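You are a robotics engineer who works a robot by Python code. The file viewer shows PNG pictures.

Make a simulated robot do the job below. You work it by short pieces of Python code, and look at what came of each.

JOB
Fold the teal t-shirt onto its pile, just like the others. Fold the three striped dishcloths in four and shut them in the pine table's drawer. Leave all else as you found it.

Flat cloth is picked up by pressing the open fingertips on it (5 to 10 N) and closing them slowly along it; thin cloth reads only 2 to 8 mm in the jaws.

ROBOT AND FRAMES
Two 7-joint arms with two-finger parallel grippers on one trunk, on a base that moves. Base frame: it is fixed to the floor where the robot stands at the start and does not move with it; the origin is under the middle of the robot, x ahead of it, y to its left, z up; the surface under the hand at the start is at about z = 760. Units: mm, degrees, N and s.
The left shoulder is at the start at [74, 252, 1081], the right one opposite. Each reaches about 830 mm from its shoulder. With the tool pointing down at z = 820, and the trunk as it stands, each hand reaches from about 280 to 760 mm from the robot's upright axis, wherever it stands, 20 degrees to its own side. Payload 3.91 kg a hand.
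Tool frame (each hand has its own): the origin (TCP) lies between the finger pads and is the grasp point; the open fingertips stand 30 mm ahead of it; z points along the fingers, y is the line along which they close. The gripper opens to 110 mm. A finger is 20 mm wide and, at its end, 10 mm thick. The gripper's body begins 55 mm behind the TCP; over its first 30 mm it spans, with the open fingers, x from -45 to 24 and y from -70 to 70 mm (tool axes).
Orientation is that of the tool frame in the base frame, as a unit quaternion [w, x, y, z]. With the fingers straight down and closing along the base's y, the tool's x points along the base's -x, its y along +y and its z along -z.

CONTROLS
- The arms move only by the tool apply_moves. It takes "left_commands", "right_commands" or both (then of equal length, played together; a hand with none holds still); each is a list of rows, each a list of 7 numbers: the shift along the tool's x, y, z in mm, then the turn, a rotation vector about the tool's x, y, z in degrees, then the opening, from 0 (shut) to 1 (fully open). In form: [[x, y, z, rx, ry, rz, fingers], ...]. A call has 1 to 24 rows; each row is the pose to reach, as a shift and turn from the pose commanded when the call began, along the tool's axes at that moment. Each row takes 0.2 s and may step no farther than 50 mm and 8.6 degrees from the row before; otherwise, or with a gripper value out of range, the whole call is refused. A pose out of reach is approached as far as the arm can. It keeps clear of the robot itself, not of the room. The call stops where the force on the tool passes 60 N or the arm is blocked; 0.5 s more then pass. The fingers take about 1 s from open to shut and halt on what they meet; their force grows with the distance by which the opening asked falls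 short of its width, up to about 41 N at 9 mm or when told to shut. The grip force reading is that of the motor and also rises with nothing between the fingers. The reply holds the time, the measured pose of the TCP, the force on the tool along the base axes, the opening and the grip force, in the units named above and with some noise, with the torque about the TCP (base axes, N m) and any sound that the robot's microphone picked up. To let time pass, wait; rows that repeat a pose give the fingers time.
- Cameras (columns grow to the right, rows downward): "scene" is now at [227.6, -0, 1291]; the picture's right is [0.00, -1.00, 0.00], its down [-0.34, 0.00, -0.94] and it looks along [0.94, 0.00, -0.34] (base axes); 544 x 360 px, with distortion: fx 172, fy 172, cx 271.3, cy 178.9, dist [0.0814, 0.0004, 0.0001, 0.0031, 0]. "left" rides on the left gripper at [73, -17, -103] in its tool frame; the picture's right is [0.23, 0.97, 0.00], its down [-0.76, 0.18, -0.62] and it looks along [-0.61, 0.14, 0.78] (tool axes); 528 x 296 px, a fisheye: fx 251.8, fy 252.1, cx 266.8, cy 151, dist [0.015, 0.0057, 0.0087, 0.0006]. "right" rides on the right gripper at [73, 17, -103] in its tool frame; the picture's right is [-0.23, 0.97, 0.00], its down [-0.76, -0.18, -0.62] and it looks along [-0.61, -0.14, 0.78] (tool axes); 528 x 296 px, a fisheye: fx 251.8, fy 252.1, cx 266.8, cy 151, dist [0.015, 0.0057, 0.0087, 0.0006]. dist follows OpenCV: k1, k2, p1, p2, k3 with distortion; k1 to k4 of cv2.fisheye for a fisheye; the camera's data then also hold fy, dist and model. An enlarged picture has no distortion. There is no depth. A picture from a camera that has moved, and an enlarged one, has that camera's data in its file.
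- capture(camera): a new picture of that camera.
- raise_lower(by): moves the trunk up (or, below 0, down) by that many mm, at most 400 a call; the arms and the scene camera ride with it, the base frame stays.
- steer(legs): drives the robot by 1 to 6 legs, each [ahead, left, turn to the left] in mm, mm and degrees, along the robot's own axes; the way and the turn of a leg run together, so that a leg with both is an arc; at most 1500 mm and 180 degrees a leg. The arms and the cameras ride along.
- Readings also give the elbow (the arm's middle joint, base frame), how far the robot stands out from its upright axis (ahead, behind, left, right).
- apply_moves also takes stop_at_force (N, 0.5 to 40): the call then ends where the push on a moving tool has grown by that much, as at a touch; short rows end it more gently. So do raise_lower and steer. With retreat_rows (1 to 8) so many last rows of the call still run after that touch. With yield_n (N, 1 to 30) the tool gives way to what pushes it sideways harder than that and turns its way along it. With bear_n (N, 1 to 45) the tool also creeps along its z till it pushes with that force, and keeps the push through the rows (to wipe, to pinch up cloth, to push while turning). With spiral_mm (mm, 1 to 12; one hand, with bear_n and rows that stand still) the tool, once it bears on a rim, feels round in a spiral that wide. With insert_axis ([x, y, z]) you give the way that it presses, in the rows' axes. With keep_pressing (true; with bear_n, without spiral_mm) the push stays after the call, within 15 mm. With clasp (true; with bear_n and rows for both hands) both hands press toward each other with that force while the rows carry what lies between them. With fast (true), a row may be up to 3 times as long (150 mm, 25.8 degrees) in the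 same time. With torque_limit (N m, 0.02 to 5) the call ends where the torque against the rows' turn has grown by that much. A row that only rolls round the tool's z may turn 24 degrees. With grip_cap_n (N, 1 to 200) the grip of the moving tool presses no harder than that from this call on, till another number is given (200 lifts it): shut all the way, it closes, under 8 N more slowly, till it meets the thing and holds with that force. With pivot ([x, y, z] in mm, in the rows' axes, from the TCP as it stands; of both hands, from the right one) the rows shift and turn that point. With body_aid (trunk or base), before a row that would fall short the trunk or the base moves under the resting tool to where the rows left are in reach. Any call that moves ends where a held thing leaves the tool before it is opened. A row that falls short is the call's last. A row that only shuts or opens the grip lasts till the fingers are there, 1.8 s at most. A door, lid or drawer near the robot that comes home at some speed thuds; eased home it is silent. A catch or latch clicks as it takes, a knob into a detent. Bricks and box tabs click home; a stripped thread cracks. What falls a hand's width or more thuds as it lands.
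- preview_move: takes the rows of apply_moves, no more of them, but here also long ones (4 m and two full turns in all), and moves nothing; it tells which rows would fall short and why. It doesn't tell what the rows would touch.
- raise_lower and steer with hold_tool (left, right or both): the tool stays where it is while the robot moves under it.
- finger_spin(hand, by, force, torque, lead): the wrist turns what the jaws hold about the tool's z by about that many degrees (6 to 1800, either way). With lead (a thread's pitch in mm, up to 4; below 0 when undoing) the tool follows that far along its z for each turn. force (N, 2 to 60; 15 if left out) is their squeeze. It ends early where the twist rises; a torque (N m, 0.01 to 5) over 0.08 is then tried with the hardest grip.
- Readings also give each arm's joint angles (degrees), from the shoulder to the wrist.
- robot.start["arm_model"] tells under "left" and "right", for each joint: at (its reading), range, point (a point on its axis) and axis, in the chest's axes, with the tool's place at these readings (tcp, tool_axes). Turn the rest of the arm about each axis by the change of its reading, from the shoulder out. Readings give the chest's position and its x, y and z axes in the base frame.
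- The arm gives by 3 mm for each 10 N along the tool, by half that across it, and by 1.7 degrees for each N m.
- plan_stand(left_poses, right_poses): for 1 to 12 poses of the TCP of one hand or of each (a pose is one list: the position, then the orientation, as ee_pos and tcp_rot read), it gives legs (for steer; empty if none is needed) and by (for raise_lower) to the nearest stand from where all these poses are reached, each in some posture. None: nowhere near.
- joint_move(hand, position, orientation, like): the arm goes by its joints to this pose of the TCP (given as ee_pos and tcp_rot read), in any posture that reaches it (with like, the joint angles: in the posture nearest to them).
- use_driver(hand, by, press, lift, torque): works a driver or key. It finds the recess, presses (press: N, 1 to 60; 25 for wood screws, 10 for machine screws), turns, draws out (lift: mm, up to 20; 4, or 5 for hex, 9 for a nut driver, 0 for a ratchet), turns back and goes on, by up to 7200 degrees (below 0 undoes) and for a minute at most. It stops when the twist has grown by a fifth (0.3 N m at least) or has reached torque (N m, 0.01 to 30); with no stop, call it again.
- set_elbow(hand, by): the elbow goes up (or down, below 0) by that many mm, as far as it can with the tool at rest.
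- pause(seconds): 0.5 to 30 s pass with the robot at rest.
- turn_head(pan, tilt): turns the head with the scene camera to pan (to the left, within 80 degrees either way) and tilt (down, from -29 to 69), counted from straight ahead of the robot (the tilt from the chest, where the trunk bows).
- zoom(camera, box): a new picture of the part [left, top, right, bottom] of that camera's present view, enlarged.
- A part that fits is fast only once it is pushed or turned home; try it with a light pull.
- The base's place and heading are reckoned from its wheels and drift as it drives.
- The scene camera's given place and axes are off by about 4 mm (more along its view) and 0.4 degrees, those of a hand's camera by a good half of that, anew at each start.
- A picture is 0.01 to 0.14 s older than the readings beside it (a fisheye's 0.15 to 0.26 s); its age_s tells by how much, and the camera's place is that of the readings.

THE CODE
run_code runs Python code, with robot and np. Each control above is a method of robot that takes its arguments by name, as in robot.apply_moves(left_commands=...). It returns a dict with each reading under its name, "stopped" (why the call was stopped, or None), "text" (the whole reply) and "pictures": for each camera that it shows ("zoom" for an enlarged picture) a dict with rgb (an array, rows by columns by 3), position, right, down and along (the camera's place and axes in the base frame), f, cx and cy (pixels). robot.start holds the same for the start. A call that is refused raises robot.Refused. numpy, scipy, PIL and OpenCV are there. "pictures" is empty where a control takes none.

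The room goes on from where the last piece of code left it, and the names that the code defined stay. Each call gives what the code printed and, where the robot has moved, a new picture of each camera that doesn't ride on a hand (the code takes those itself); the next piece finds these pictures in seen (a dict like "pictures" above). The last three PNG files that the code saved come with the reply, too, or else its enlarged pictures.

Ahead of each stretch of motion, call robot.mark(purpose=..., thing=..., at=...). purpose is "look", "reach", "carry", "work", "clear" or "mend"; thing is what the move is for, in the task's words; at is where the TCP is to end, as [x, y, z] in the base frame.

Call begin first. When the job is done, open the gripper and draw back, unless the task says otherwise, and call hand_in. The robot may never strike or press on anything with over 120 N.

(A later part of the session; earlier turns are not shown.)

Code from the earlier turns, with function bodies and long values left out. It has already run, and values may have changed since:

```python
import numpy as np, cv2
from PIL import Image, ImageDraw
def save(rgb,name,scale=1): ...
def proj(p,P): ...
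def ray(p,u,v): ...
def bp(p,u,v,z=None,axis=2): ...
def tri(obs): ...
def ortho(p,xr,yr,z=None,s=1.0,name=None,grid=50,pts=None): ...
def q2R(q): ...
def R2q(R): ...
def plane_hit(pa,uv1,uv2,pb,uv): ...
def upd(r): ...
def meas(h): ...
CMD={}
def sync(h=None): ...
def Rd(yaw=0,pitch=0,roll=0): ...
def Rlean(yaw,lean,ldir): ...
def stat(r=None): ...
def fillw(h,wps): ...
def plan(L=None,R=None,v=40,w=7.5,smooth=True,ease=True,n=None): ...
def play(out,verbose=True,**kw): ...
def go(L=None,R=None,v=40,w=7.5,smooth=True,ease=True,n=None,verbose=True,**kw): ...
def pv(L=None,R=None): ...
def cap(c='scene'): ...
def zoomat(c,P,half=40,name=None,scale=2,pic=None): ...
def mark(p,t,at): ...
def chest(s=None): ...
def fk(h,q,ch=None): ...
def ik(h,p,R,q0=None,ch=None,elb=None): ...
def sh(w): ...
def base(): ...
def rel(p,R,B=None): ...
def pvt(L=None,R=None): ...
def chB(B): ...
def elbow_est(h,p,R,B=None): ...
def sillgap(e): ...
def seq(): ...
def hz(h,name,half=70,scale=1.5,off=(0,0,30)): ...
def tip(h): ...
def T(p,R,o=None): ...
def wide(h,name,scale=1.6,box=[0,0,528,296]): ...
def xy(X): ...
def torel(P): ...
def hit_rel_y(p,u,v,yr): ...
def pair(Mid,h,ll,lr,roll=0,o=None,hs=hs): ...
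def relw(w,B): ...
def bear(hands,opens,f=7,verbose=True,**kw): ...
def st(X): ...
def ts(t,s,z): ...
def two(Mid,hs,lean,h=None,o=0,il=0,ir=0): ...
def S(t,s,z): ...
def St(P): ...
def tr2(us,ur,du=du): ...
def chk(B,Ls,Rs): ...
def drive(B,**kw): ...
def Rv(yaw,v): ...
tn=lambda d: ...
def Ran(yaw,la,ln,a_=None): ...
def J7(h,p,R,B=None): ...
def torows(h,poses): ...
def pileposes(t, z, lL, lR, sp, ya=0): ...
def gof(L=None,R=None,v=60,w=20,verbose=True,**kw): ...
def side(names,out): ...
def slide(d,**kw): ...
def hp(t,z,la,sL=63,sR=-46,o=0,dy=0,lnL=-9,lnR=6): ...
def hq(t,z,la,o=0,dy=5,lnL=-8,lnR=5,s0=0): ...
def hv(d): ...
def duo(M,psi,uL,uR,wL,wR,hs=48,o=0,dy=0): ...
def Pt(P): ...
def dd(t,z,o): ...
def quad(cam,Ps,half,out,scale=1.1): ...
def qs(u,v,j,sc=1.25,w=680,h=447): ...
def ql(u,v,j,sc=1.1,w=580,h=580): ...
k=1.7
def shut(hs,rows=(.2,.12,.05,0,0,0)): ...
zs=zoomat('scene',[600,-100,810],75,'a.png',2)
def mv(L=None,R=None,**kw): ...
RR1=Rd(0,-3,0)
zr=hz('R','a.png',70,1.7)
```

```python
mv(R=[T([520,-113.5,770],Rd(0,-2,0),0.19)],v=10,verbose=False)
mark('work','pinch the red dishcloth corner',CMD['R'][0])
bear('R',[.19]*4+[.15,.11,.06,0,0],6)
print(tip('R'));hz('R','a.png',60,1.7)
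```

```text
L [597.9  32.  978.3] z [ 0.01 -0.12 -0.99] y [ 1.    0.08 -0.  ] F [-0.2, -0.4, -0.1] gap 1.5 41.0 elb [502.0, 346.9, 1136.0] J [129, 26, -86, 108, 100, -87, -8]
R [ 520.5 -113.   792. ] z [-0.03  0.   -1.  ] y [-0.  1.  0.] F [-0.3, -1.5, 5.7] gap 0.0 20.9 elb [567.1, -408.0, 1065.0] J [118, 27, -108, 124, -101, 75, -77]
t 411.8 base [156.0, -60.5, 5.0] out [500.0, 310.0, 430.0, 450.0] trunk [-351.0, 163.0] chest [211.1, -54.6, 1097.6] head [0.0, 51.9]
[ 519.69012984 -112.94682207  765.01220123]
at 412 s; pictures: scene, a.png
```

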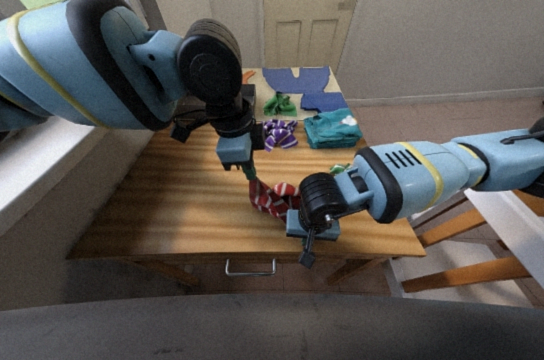

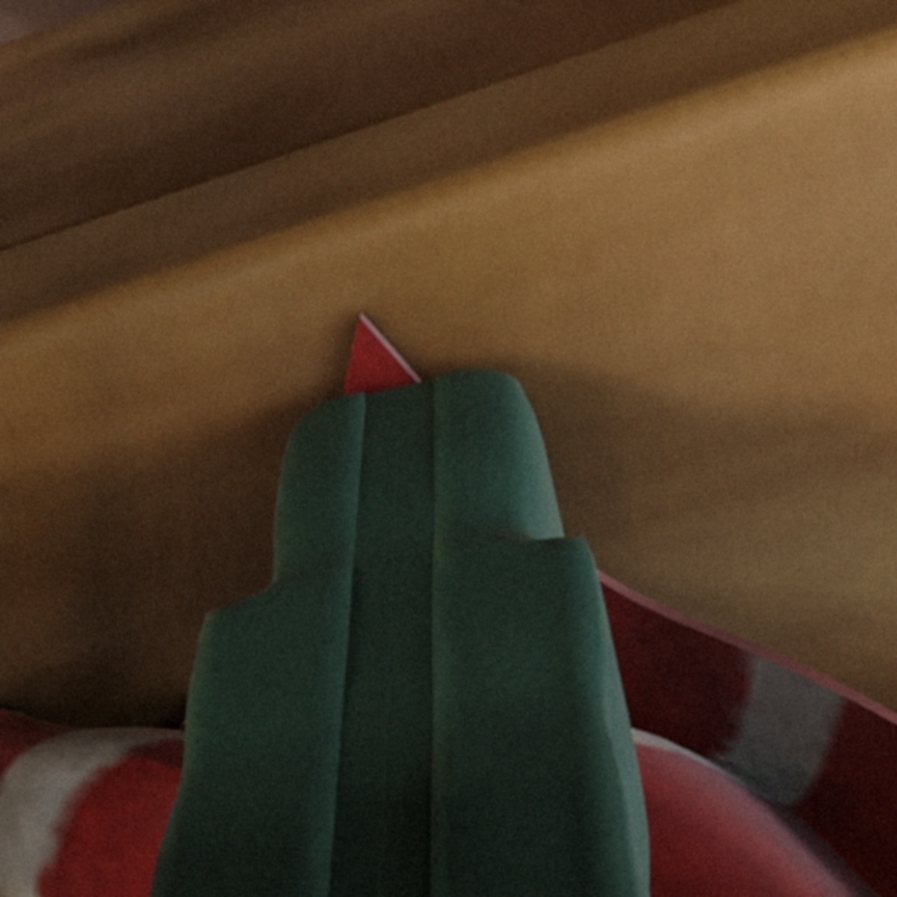

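```python
p0=tip('R')
mv(R=[T(p0+[0,-2,22],Rd(0,-2,0),0)],v=12)
zr=hz('R','a.png',80,1.7);zs=zoomat('scene',[560,-100,780],45,'b.png',2)
```

```text
L [598.2  32.1 978.3] z [ 0.01 -0.12 -0.99] y [ 1.    0.08 -0.  ] F [-0.2, -0.2, 0.1] gap 1.5 41.3 elb [502.0, 346.9, 1136.0] J [129, 26, -86, 108, 100, -87, -8]
R [ 520.1 -115.9  811.4] z [-0.04 -0.   -1.  ] y [-0.  1.  0.] F [-0.1, -0.3, -0.3] gap 0.0 20.2 elb [564.8, -413.1, 1075.0] J [119, 28, -106, 125, -97, 76, -77]
t 412.9 base [156.0, -60.5, 5.0] out [500.0, 310.0, 430.0, 460.0] trunk [-351.0, 163.0] chest [211.4, -54.5, 1097.6] head [0.0, 51.9]
at 413 s; pictures: scene, a.png, b.png
```

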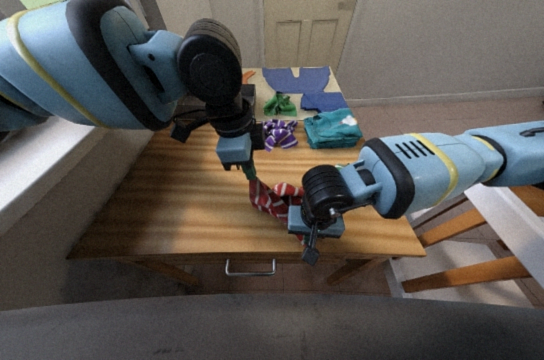

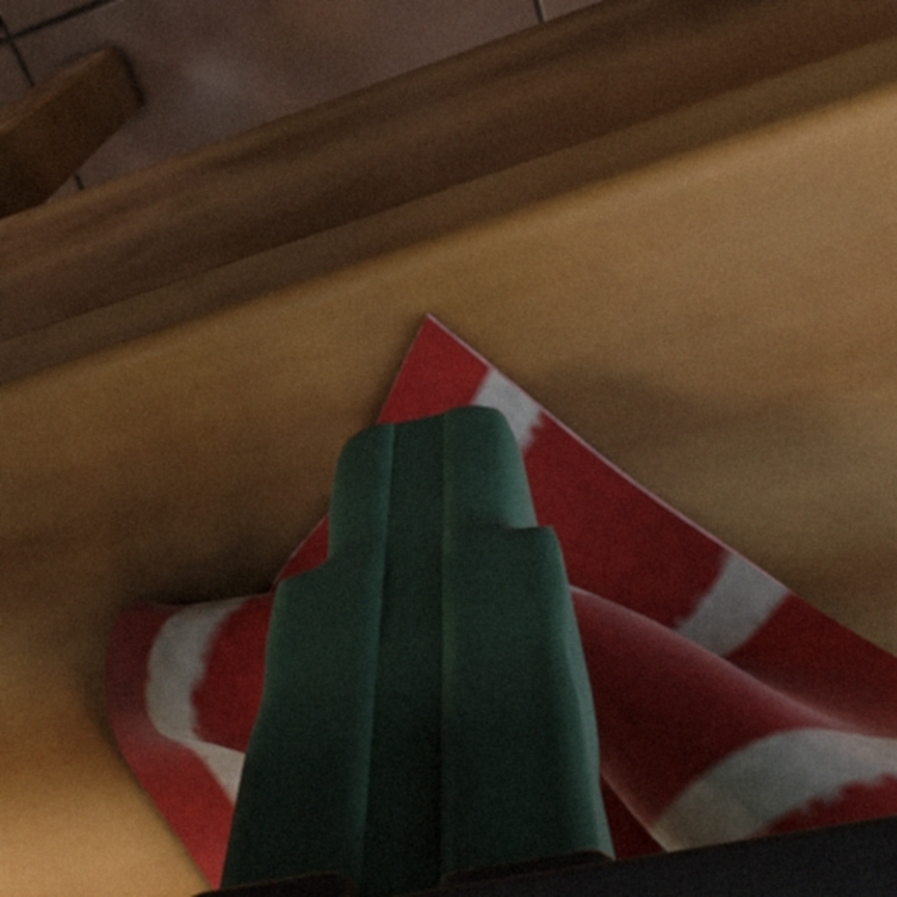

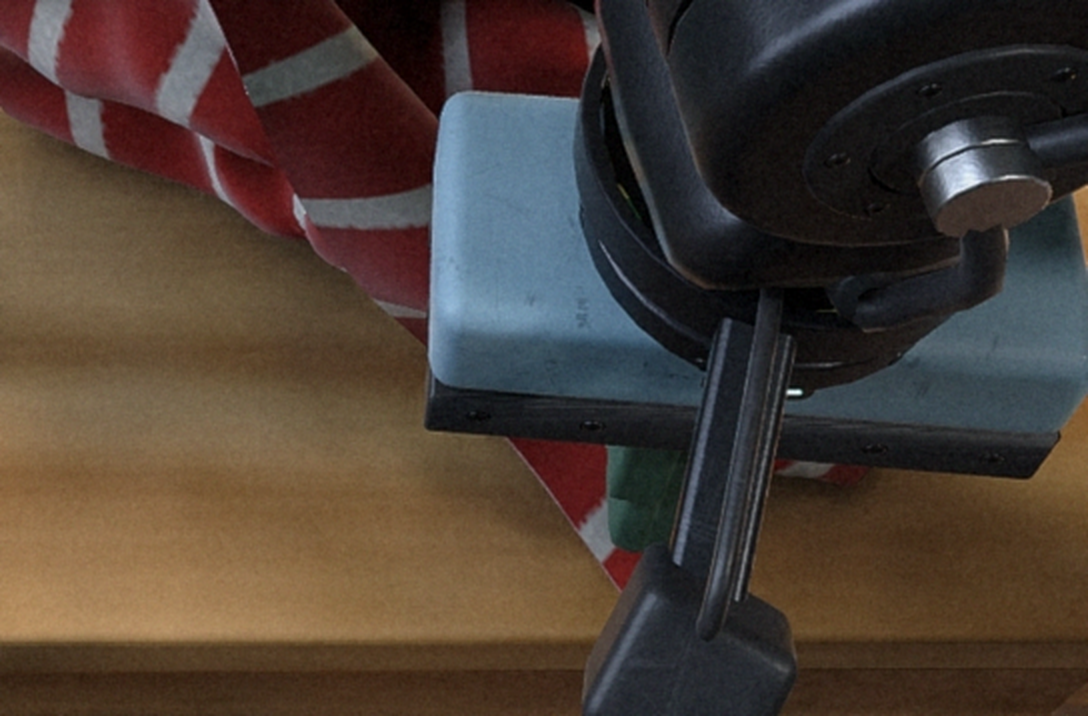

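```python
C=bp(zr,428/k,315/k,763);E1=bp(zr,790/k,595/k,763);dh=np.degrees(np.arctan2(*(E1-C)[[1,0]]));print(C,E1,dh)
G=C+25*hv(dh)+4*hv(dh-90)
RR1=Rd(dh-90,0,0)
mark('mend','red dishcloth right corner',T(G,RR1)[0])
mv(R=[T(G+[-4,-6,26],Rd((dh-90)/2,0,0),0.2),T(G+[0,0,14],RR1,0.36)],v=20)
zr=hz('R','a.png',70,1.7);ortho(zr,(490,580),(-150,-50),763,7,'o.png',grid=10,pts=[G+dx*hv(dh-90)+dy*hv(dh) for dx in (-10,10) for dy in (-29.5,-19.5,19.5,29.5)])
```

```text
[ 505.1782525  -115.90261933  763.        ] [556.61309998 -74.82187445 763.        ] 38.61417992146324
L [598.2  32.1 978.2] z [ 0.01 -0.12 -0.99] y [ 1.    0.08 -0.  ] F [-0.2, -0.2, 0.0] gap 1.5 40.8 elb [502.0, 346.9, 1136.0] J [129, 26, -86, 108, 100, -87, -8]
R [ 527.1 -103.5  801.6] z [-0.01 -0.   -1.  ] y [ 0.78  0.63 -0.01] F [0.1, 0.0, 0.3] gap 38.1 0.0 elb [568.2, -402.0, 1056.1] J [116, 26, -103, 123, -101, 79, -25]
t 415.2 base [156.0, -60.5, 5.0] out [500.0, 310.0, 430.0, 440.0] trunk [-351.0, 163.0] chest [211.4, -54.4, 1097.4] head [0.0, 51.9]
at 415 s; pictures: scene, a.png, o.png
```

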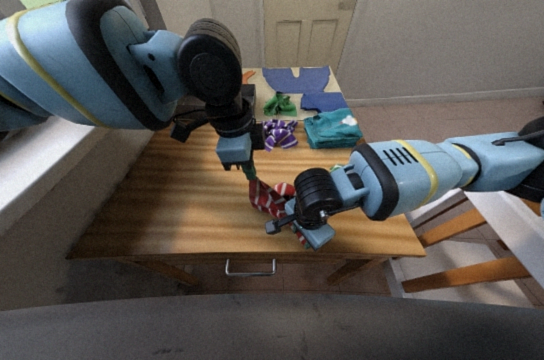

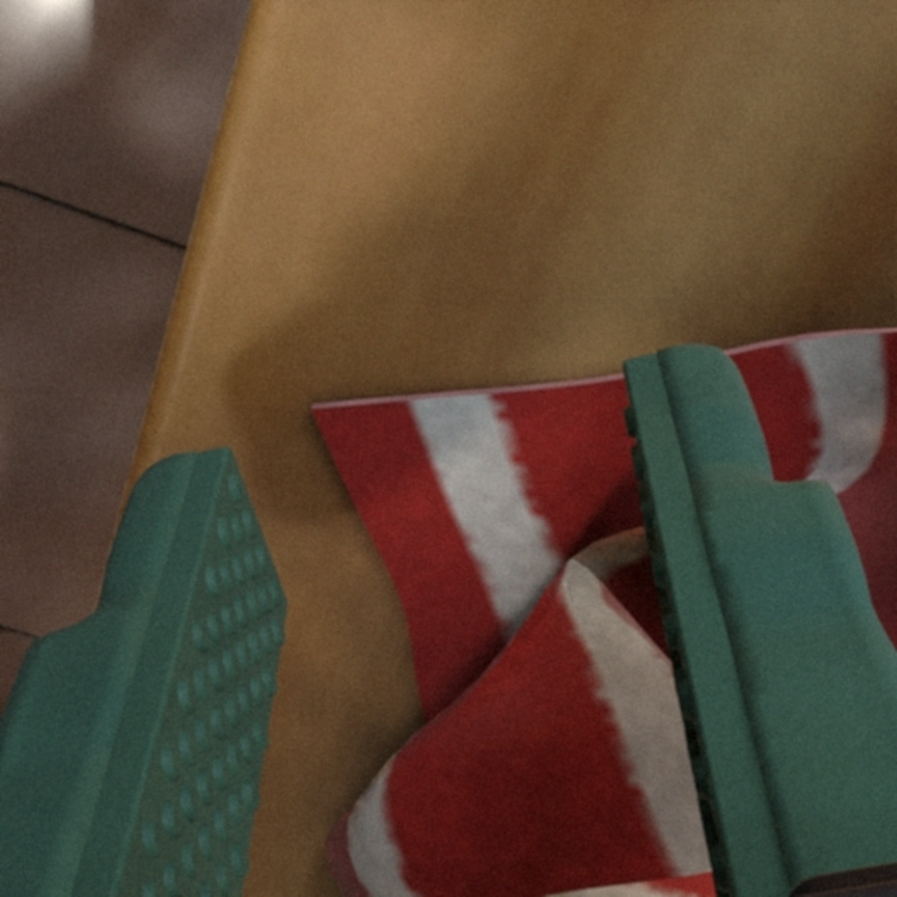

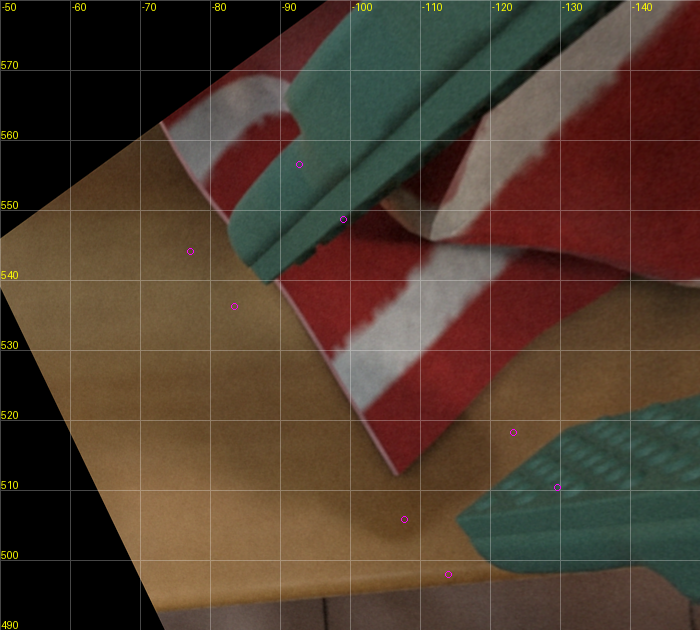

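```python
C=np.array([512,-106.5,763]);dh=33
G=C+26*hv(dh)+2*hv(dh-90);RR1=Rd(dh-90,0,0)
mv(R=[T(G+[0,0,9],RR1,0.36)],v=10,verbose=False)
bear('R',[.36]*4,6,verbose=False)
zr=hz('R','a0.png',60,1.1);print(tip('R'))
bear('R',[.36,.3,.24,.18,.12,.06,0,0],6)
print(tip('R'));hz('R','a.png',60,1.1);side(['a0.png','a.png'],'c.png')
```

```text
[534.5742464  -94.54745788 765.00005399]
L [598.1  32.  977.7] z [ 0.01 -0.12 -0.99] y [ 1.    0.08 -0.  ] F [-0.5, -1.1, -1.5] gap 1.5 40.8 elb [502.0, 346.9, 1136.0] J [129, 26, -86, 108, 100, -87, -8]
R [534.9 -94.1 791.9] z [-0.    0.01 -1.  ] y [0.84 0.54 0.  ] F [1.1, 0.9, 4.9] gap 2.1 35.4 elb [569.1, -395.1, 1046.7] J [114, 25, -103, 120, -103, 78, -21]
t 420.1 base [156.0, -60.5, 5.0] out [500.0, 310.0, 430.0, 440.0] trunk [-351.0, 163.0] chest [211.4, -54.5, 1097.4] head [0.0, 51.9]
[534.85677303 -93.95346056 764.90043227]
at 420 s; pictures: scene, a0.png, a.png, c.png
```

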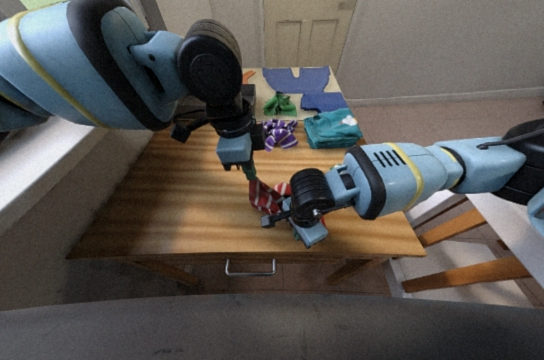

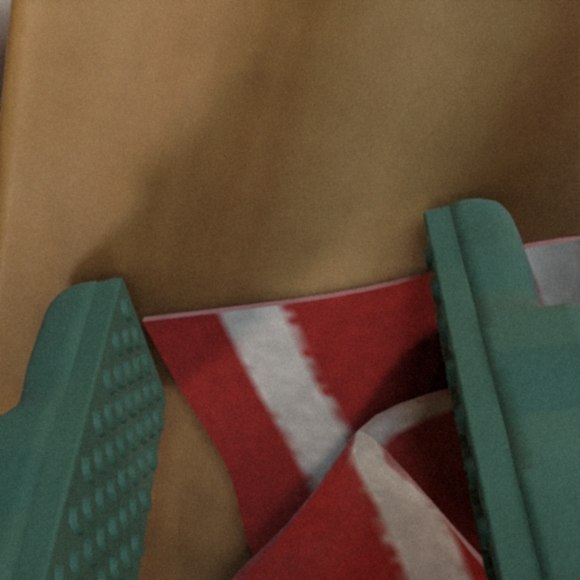

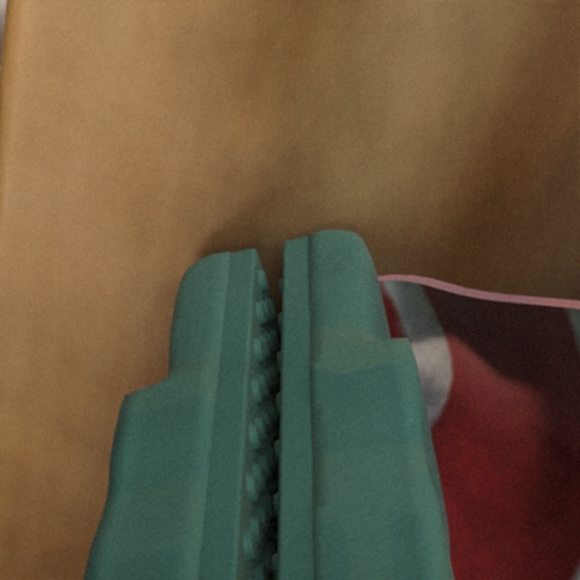

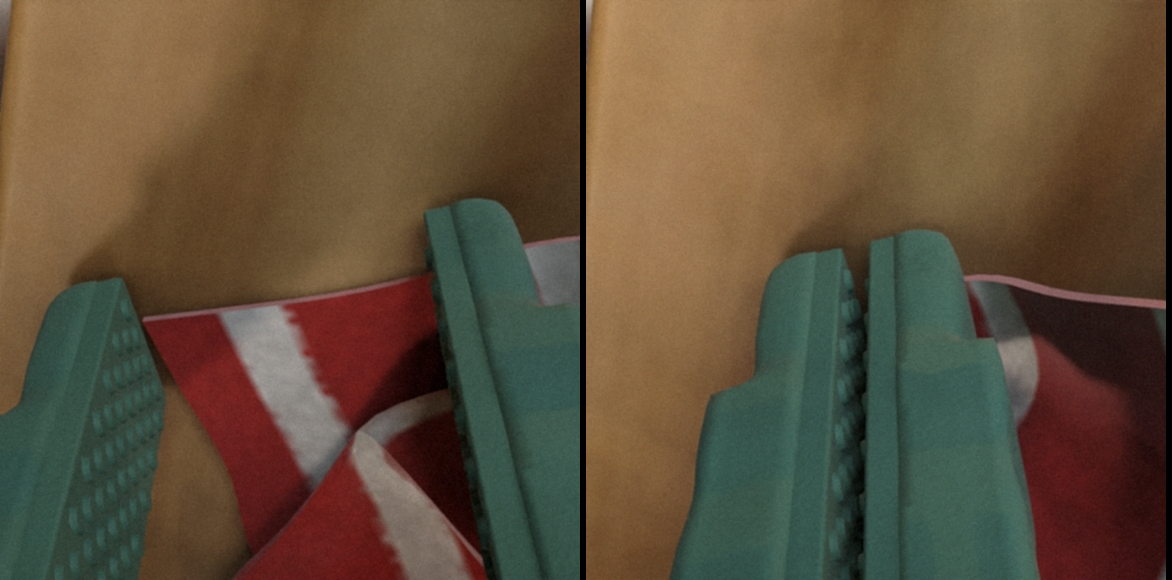

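```python
mark('work','lift and spread the red dishcloth',[580,-130,1110])
mv(L=[T([598,50,965],Rd(-86,6,0),0),T([590,85,1000],Rd(-86,4,0),0)],R=[T([540,-105,850],Rd(-45,0,3),0),T([590,-125,1000],Rd(-25,0,8),0)],v=32)
zs=zoomat('scene',[590,-20,900],110,'a.png',2);hz('R','b.png',90,1.1);hz('L','c.png',130,1.1);side(['b.png','c.png'],'d.png');Image.open('a.png').save('e.png')
```

```text
L [ 588.9   86.9 1027.2] z [ 0.01 -0.07 -1.  ] y [1.   0.07 0.  ] F [0.0, -0.2, -0.1] gap 1.5 40.8 elb [477.0, 381.8, 1158.1] J [133, 33, -82, 110, 106, -95, -11]
R [ 588.4 -127.1 1024.7] z [ 0.06  0.12 -0.99] y [0.42 0.9  0.14] F [-0.2, -0.1, -0.6] gap 2.1 34.9 elb [540.1, -451.9, 1162.0] J [135, 36, -83, 117, -75, 90, -66]
t 422.6 base [156.0, -60.5, 5.0] out [500.0, 310.0, 470.0, 490.0] trunk [-351.0, 163.0] chest [211.4, -54.5, 1097.4] head [0.0, 51.9]
at 424 s; pictures: scene, c.png, d.png, e.png
```

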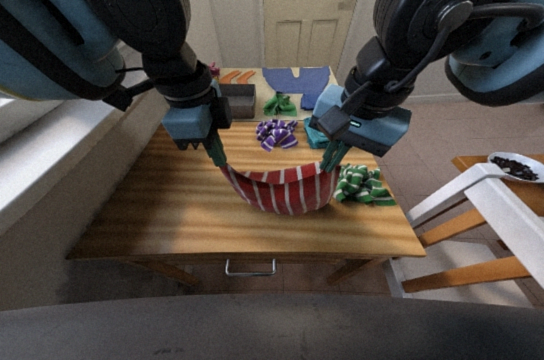

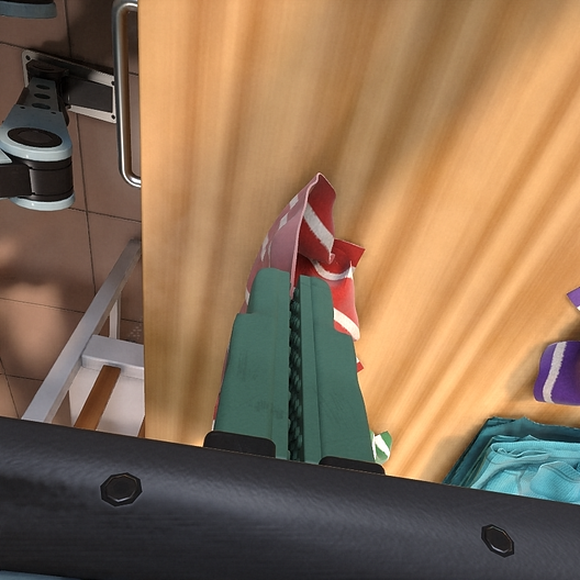

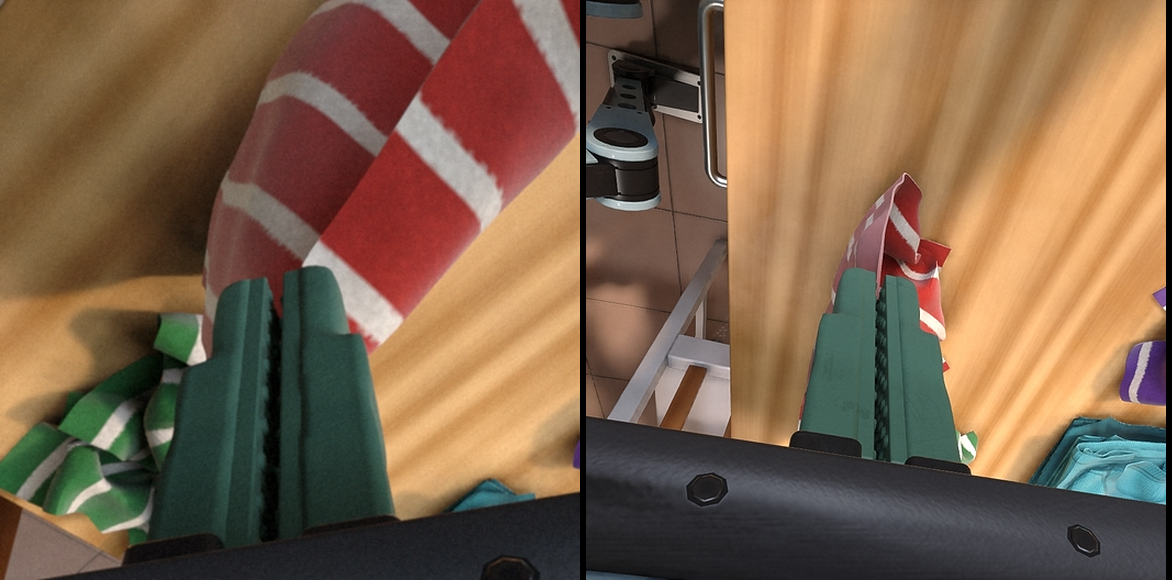

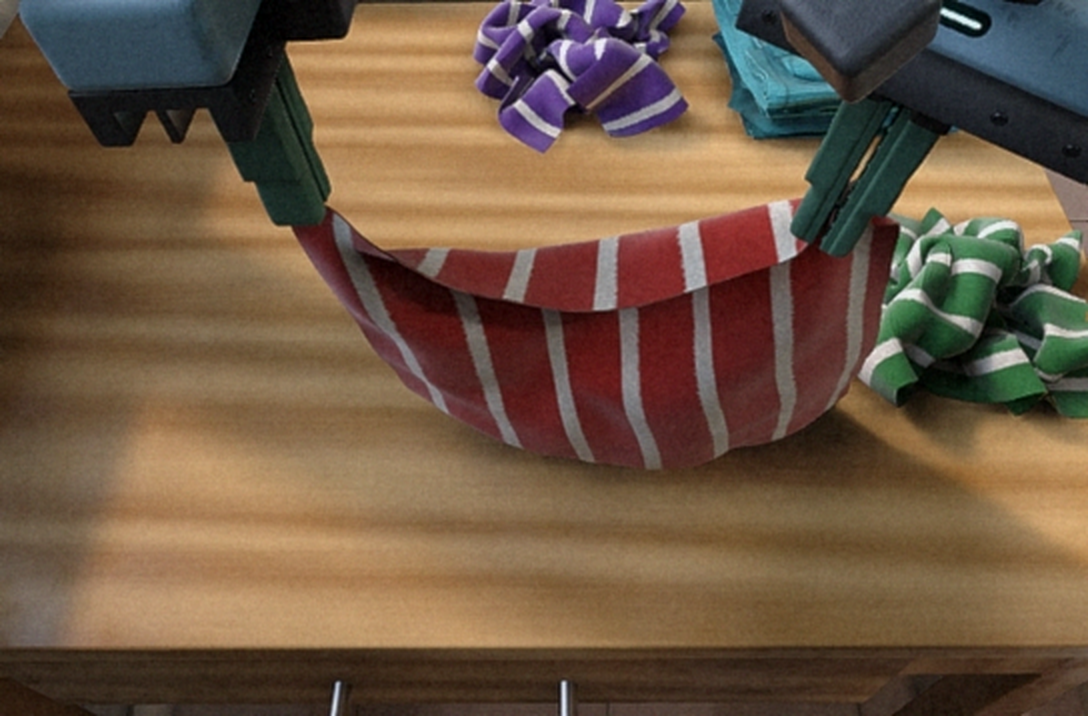

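```python
O=np.array([491,0,0.]);U=hv(4.7);V=hv(94.7)
def TB(u,v,z): return O+u*U+v*V+[0,0,z]
def Tb(P): d=np.asarray(P,float)-O;return np.array([d@U,d@V,P[2]]).round(1)
print(Tb(tip('L')),Tb(tip('R')))
mv(L=[T(TB(85,130,1060),Rd(-85,8,0),0),T(TB(60,158,1095),Rd(-85,12,0),0)],R=[T(TB(85,-110,1060),Rd(-12,-5,10),0),T(TB(66,-88,1095),Rd(0,-12,12),0)],v=26)
zs=zoomat('scene',TB(60,30,950),125,'a.png',2);zl=wide('L','c.png',1.1);zr=wide('R','b.png',1.1);side(['c.png','b.png'],'d.png');Image.open('a.png').save('e.png')
```

```text
[ 105.6   76.6 1000. ] [  88.4 -132.7 1000. ]
L [ 536.8  167.  1121.8] z [ 0.02 -0.21 -0.98] y [ 1.    0.09 -0.  ] F [0.0, -1.9, 0.0] gap 1.5 41.6 elb [404.0, 453.8, 1176.1] J [140, 50, -72, 115, 121, -101, -16]
R [ 569.5  -85.8 1118.5] z [-0.21  0.2  -0.96] y [0.04 0.98 0.2 ] F [-0.7, 1.1, -1.0] gap 2.1 34.9 elb [553.0, -405.2, 1185.1] J [137, 27, -73, 100, -56, 99, -90]
t 425.8 base [156.0, -60.6, 5.0] out [500.0, 310.0, 560.0, 450.0] trunk [-351.0, 163.0] chest [211.5, -54.7, 1097.8] head [0.0, 51.9]
at 426 s; pictures: scene, b.png, d.png, e.png
```

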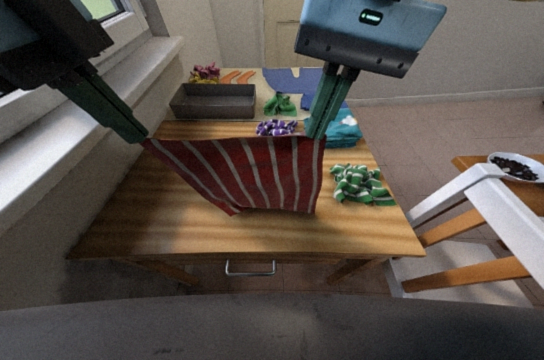

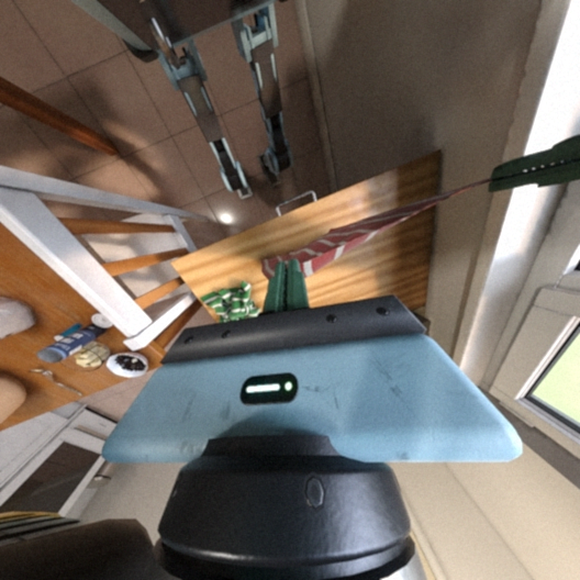

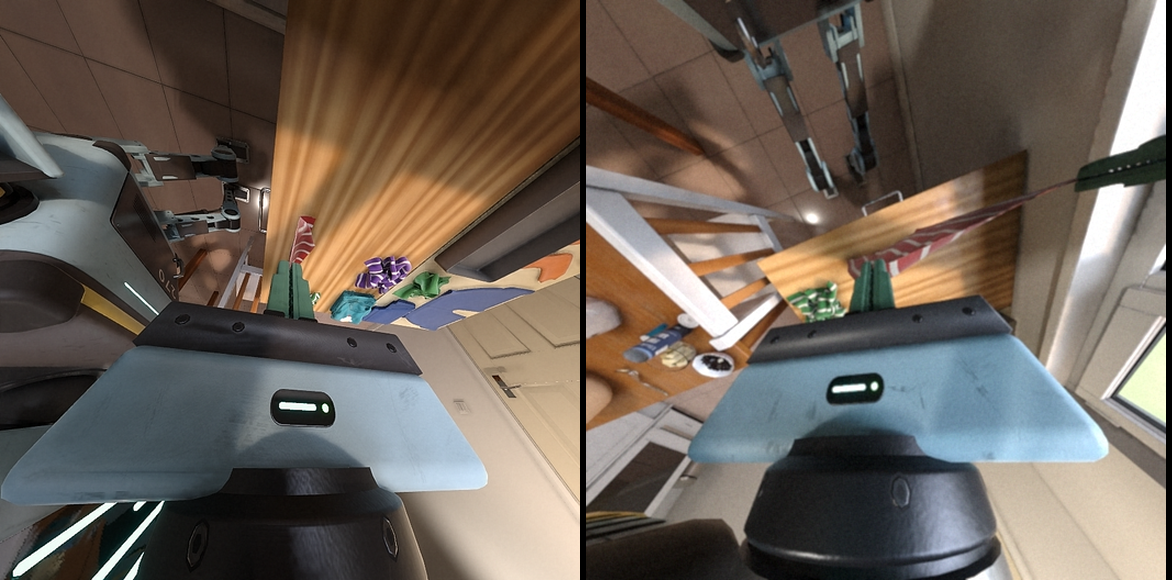

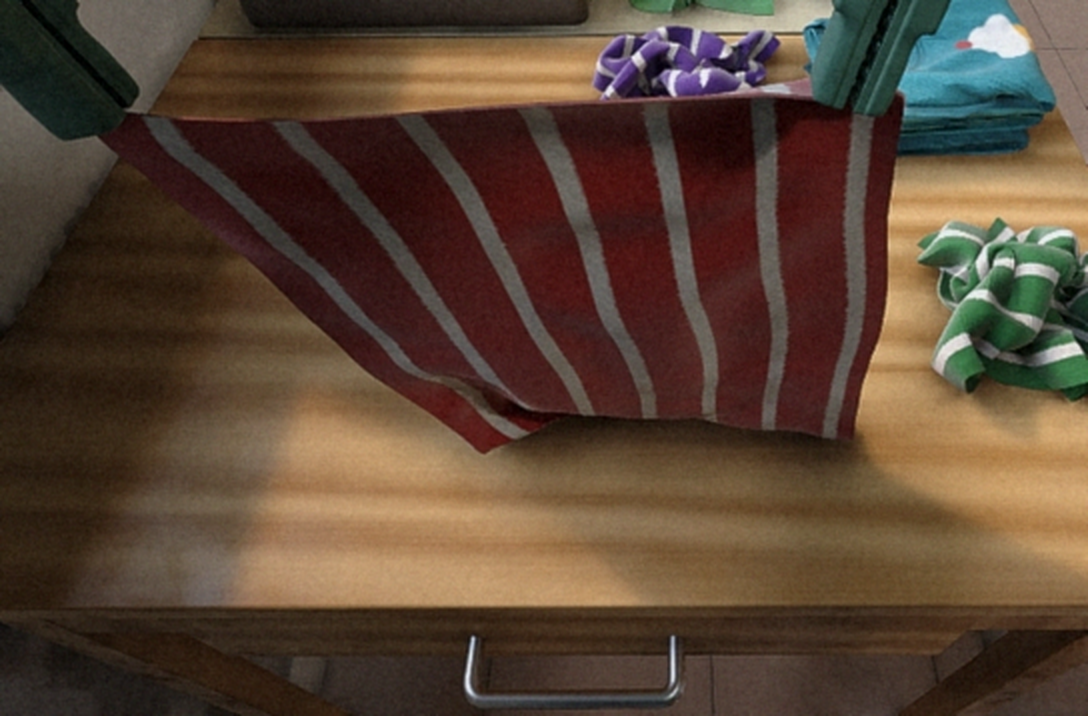

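```python
mv(L=[T(TB(55,155,1140),Rd(-85,20,0),0)],R=[T(TB(58,-87,1143),Rd(0,-12,20),0)],v=16)
robot.pause(seconds=0.6)
zs=zoomat('scene',TB(55,30,930),125,'a.png',2);zl=zoomat('left',TB(55,100,850),100,'c.png',1.1);zr=zoomat('right',TB(55,0,850),100,'b.png',1.1);side(['c.png','b.png'],'d.png');Image.open('a.png').save('e.png')
```

```text
L [ 531.5  167.9 1165.7] z [ 0.03 -0.34 -0.94] y [ 1.    0.09 -0.  ] F [0.1, -0.1, 0.1] gap 1.5 41.2 elb [392.0, 460.1, 1184.1] J [142, 52, -69, 111, 126, -99, -17]
R [ 562.2  -89.  1165.9] z [-0.2   0.33 -0.92] y [0.07 0.94 0.33] F [-0.4, -0.4, -1.0] gap 2.1 34.7 elb [545.0, -418.0, 1194.1] J [138, 29, -68, 99, -53, 97, -89]
t 427.7 base [156.0, -60.5, 5.0] out [480.0, 310.0, 570.0, 470.0] trunk [-351.0, 163.0] chest [211.2, -54.3, 1098.3] head [0.0, 51.9]
at 430 s; pictures: scene, b.png, d.png, e.png
```

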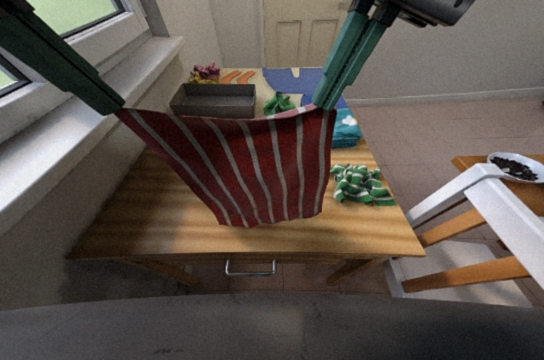

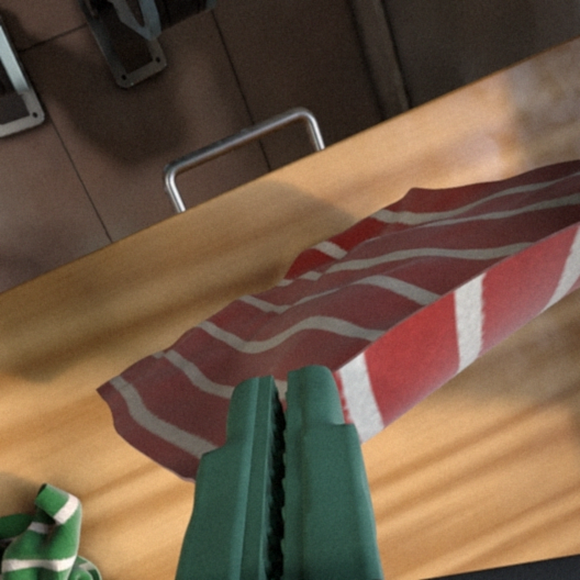

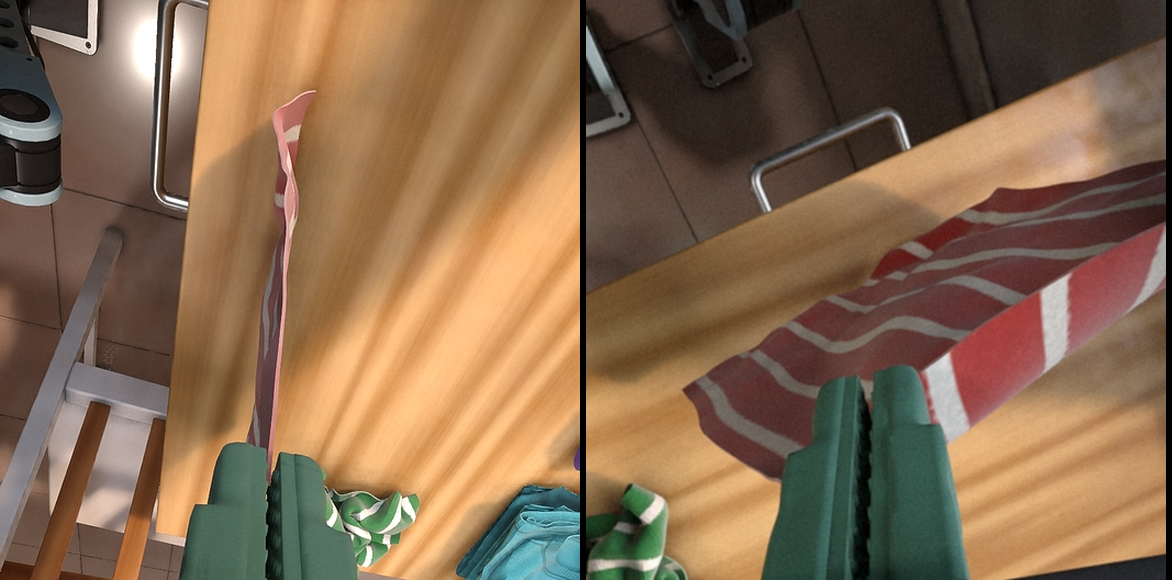

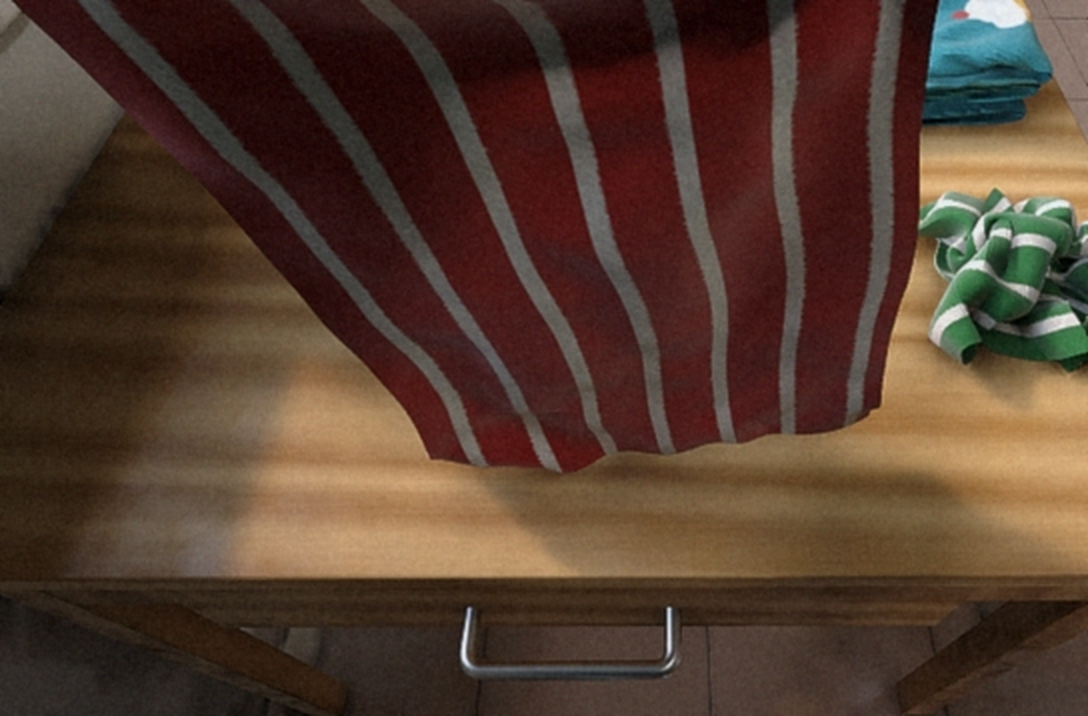

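```python
X,e=tri([(zs,430/2,459/2),(zl,316/1.1,91/1.1)]);print('BL',Tb(X),e)
X,e=tri([(zs,430/2,459/2),(zr,411/1.1,187/1.1)]);print('BL r',Tb(X),e)
X,e=tri([(zs,880/2,406/2),(zr,97/1.1,390/1.1)]);print('BR',Tb(X),e)
print(Tb(tip('L')),Tb(tip('R')))
```

```text
BL [ 65.9 113.8 793.3] [0.6, 0.6]
BL r [ 45.   99.7 841.6] [1.0, 1.0]
BR [  80.8 -159.7  838.2] [1.9, 1.9]
[  55.  155. 1140.] [  58.  -87. 1143.]
at 430 s; pictures: none, as the robot has not moved
```

```python
def pr(u,z,dzR=-20,vL=122,vR=-120,pitL=12,leanL=0,yR=0,pitR=-8,rolR=12,oL=0,oR=0,du=0):
    return T(TB(u,vL,z),Rd(-85,pitL,leanL),oL),T(TB(u+du,vR,z+dzR),Rd(yR,pitR,rolR),oR)
W=[pr(22,1128,-18,vL=135,vR=-107,pitL=18,rolR=18),pr(50,1104,-22,vL=126,vR=-116,pitL=16,rolR=16),pr(95,1074,-22),pr(165,1008,-20),pr(238,945,-16,pitR=0)]
mark('work','lay and fold the red dishcloth in half',W[-1][1][0])
mv(L=[w[0] for w in W],R=[w[1] for w in W],v=24)
zs=zoomat('scene',TB(130,0,800),110,'a.png',2);ortho(zs,(480,800),(-220,220),764,2.2,'o.png',grid=20)
```

```text
L [717.  146.3 972.4] z [ 0.02 -0.2  -0.98] y [1.   0.08 0.  ] F [0.0, -0.3, 0.4] gap 1.5 41.1 elb [483.1, 385.0, 1113.0] J [125, 34, -84, 85, 100, -88, -38]
R [ 737.8 -104.6  952.2] z [ 0.    0.2  -0.98] y [0.   0.98 0.2 ] F [-0.5, 0.0, -0.4] gap 2.1 35.6 elb [570.1, -399.1, 1099.2] J [122, 26, -83, 83, -84, 87, -117]
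t 433.9 base [156.0, -60.5, 5.0] out [630.0, 310.0, 480.0, 450.0] trunk [-351.0, 163.0] chest [211.2, -54.4, 1097.5] head [0.0, 51.9]
at 434 s; pictures: scene, a.png, o.png
```

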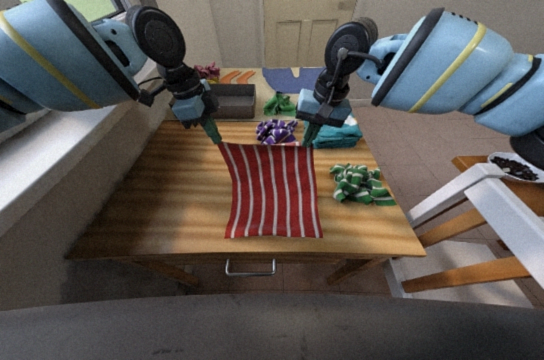

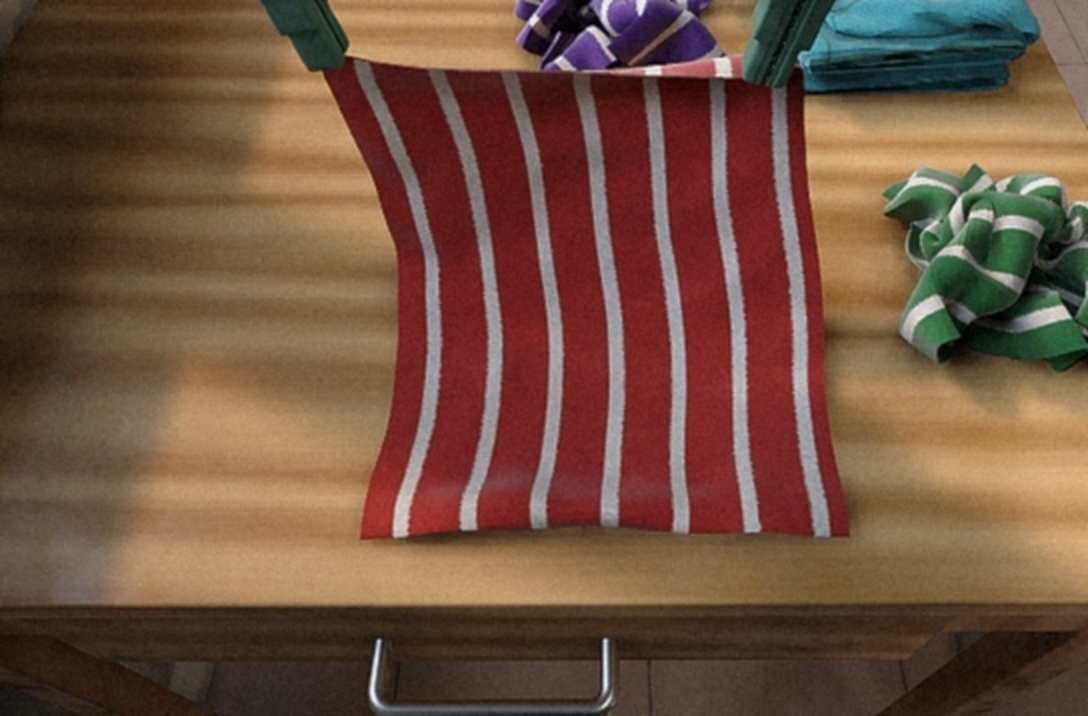

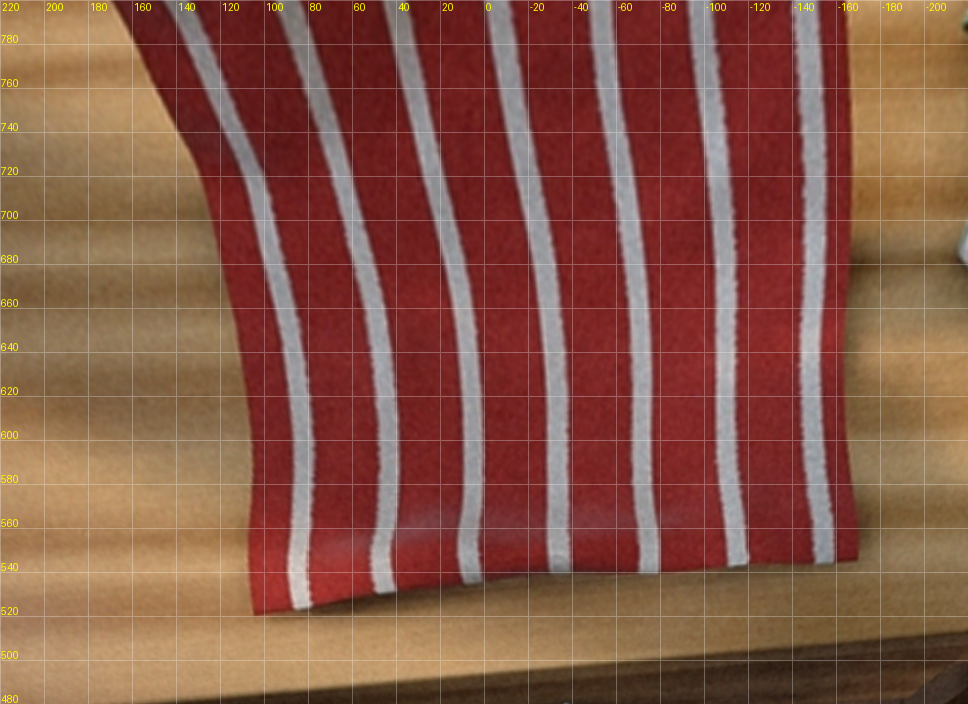

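```python
W=[pr(200,938,-14,vL=116,vR=-125,pitR=0,leanL=6),pr(130,880,-10,vL=108,vR=-132,pitR=0,leanL=14,rolR=8,pitL=10),pr(68,806,-6,vL=102,vR=-138,pitR=0,leanL=22,rolR=4,pitL=8,du=-5)]
mv(L=[w[0] for w in W],R=[w[1] for w in W],v=24)
zs=zoomat('scene',TB(110,-30,775),95,'a.png',2);zl=hz('L','c.png',90,1.1);zr=hz('R','b.png',90,1.1);side(['c.png','b.png'],'d.png');Image.open('a.png').save('e.png')
ortho(zl,(490,600),(50,160),768,5,'o.png',grid=10,pts=[tip('L')]);ortho(zr,(500,610),(-210,-100),763,5,'o2.png',grid=10,pts=[tip('R')]);side(['o.png','o2.png'],'f.png')
```

```text
L [539.1 110.  831.4] z [ 0.38 -0.1  -0.92] y [0.92 0.13 0.37] F [-0.6, -0.1, 0.0] gap 1.5 41.4 elb [440.1, 434.0, 1045.1] J [112, 45, -99, 139, 51, -79, 10]
R [ 564.5 -134.3  825.1] z [-0.01  0.06 -1.  ] y [0.   1.   0.06] F [-0.1, 0.1, -0.2] gap 2.1 34.6 elb [544.9, -453.1, 1042.9] J [112, 36, -94, 122, -100, 82, -88]
t 436.8 base [156.0, -60.5, 5.0] out [450.0, 310.0, 530.0, 490.0] trunk [-351.0, 163.0] chest [211.2, -54.2, 1097.5] head [0.0, 51.9]
at 437 s; pictures: scene, o.png, o2.png, f.png
```

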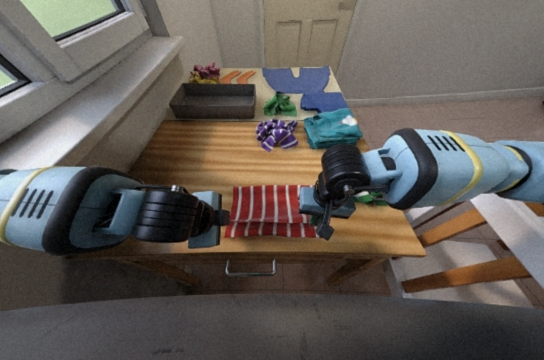

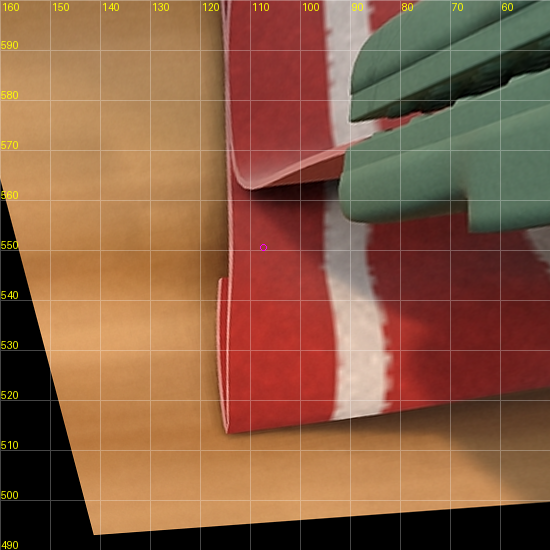

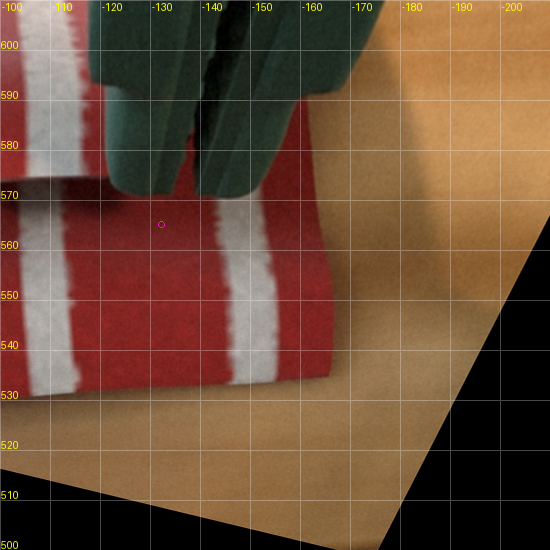

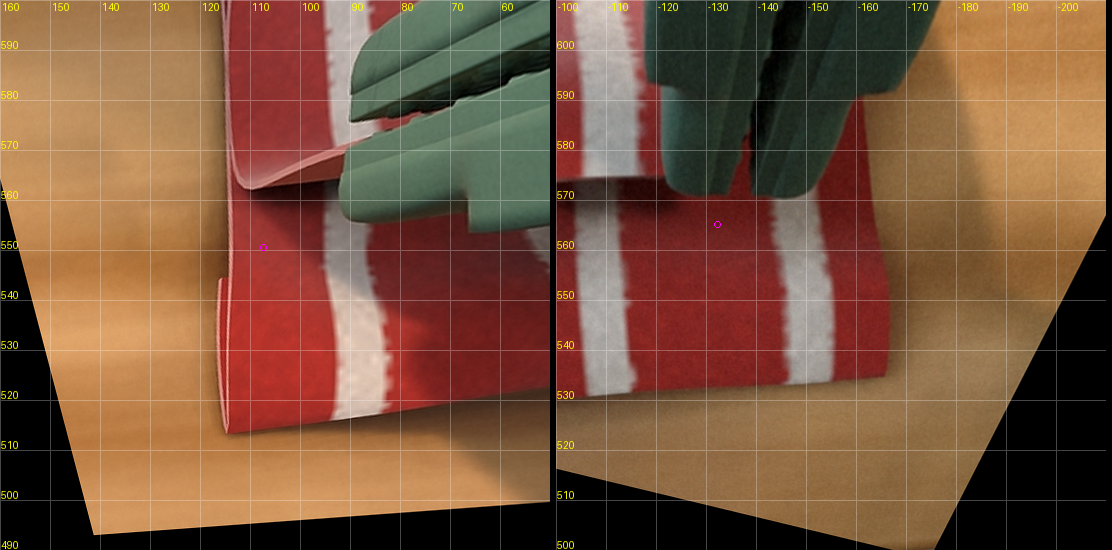

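```python
z1=zoomat('left',[530,113,768],36,'a.png',1.1);z2=zoomat('right',[545,-160,764],45,'b.png',1.1);side(['a.png','b.png'],'d.png')
zs=zoomat('scene',TB(45,-35,765),62,'e.png',2)
zr=zoomat('right',[535,-70,764],100,'f.png',1.7)
```

```text
at 437 s; pictures: d.png, e.png, f.png
```

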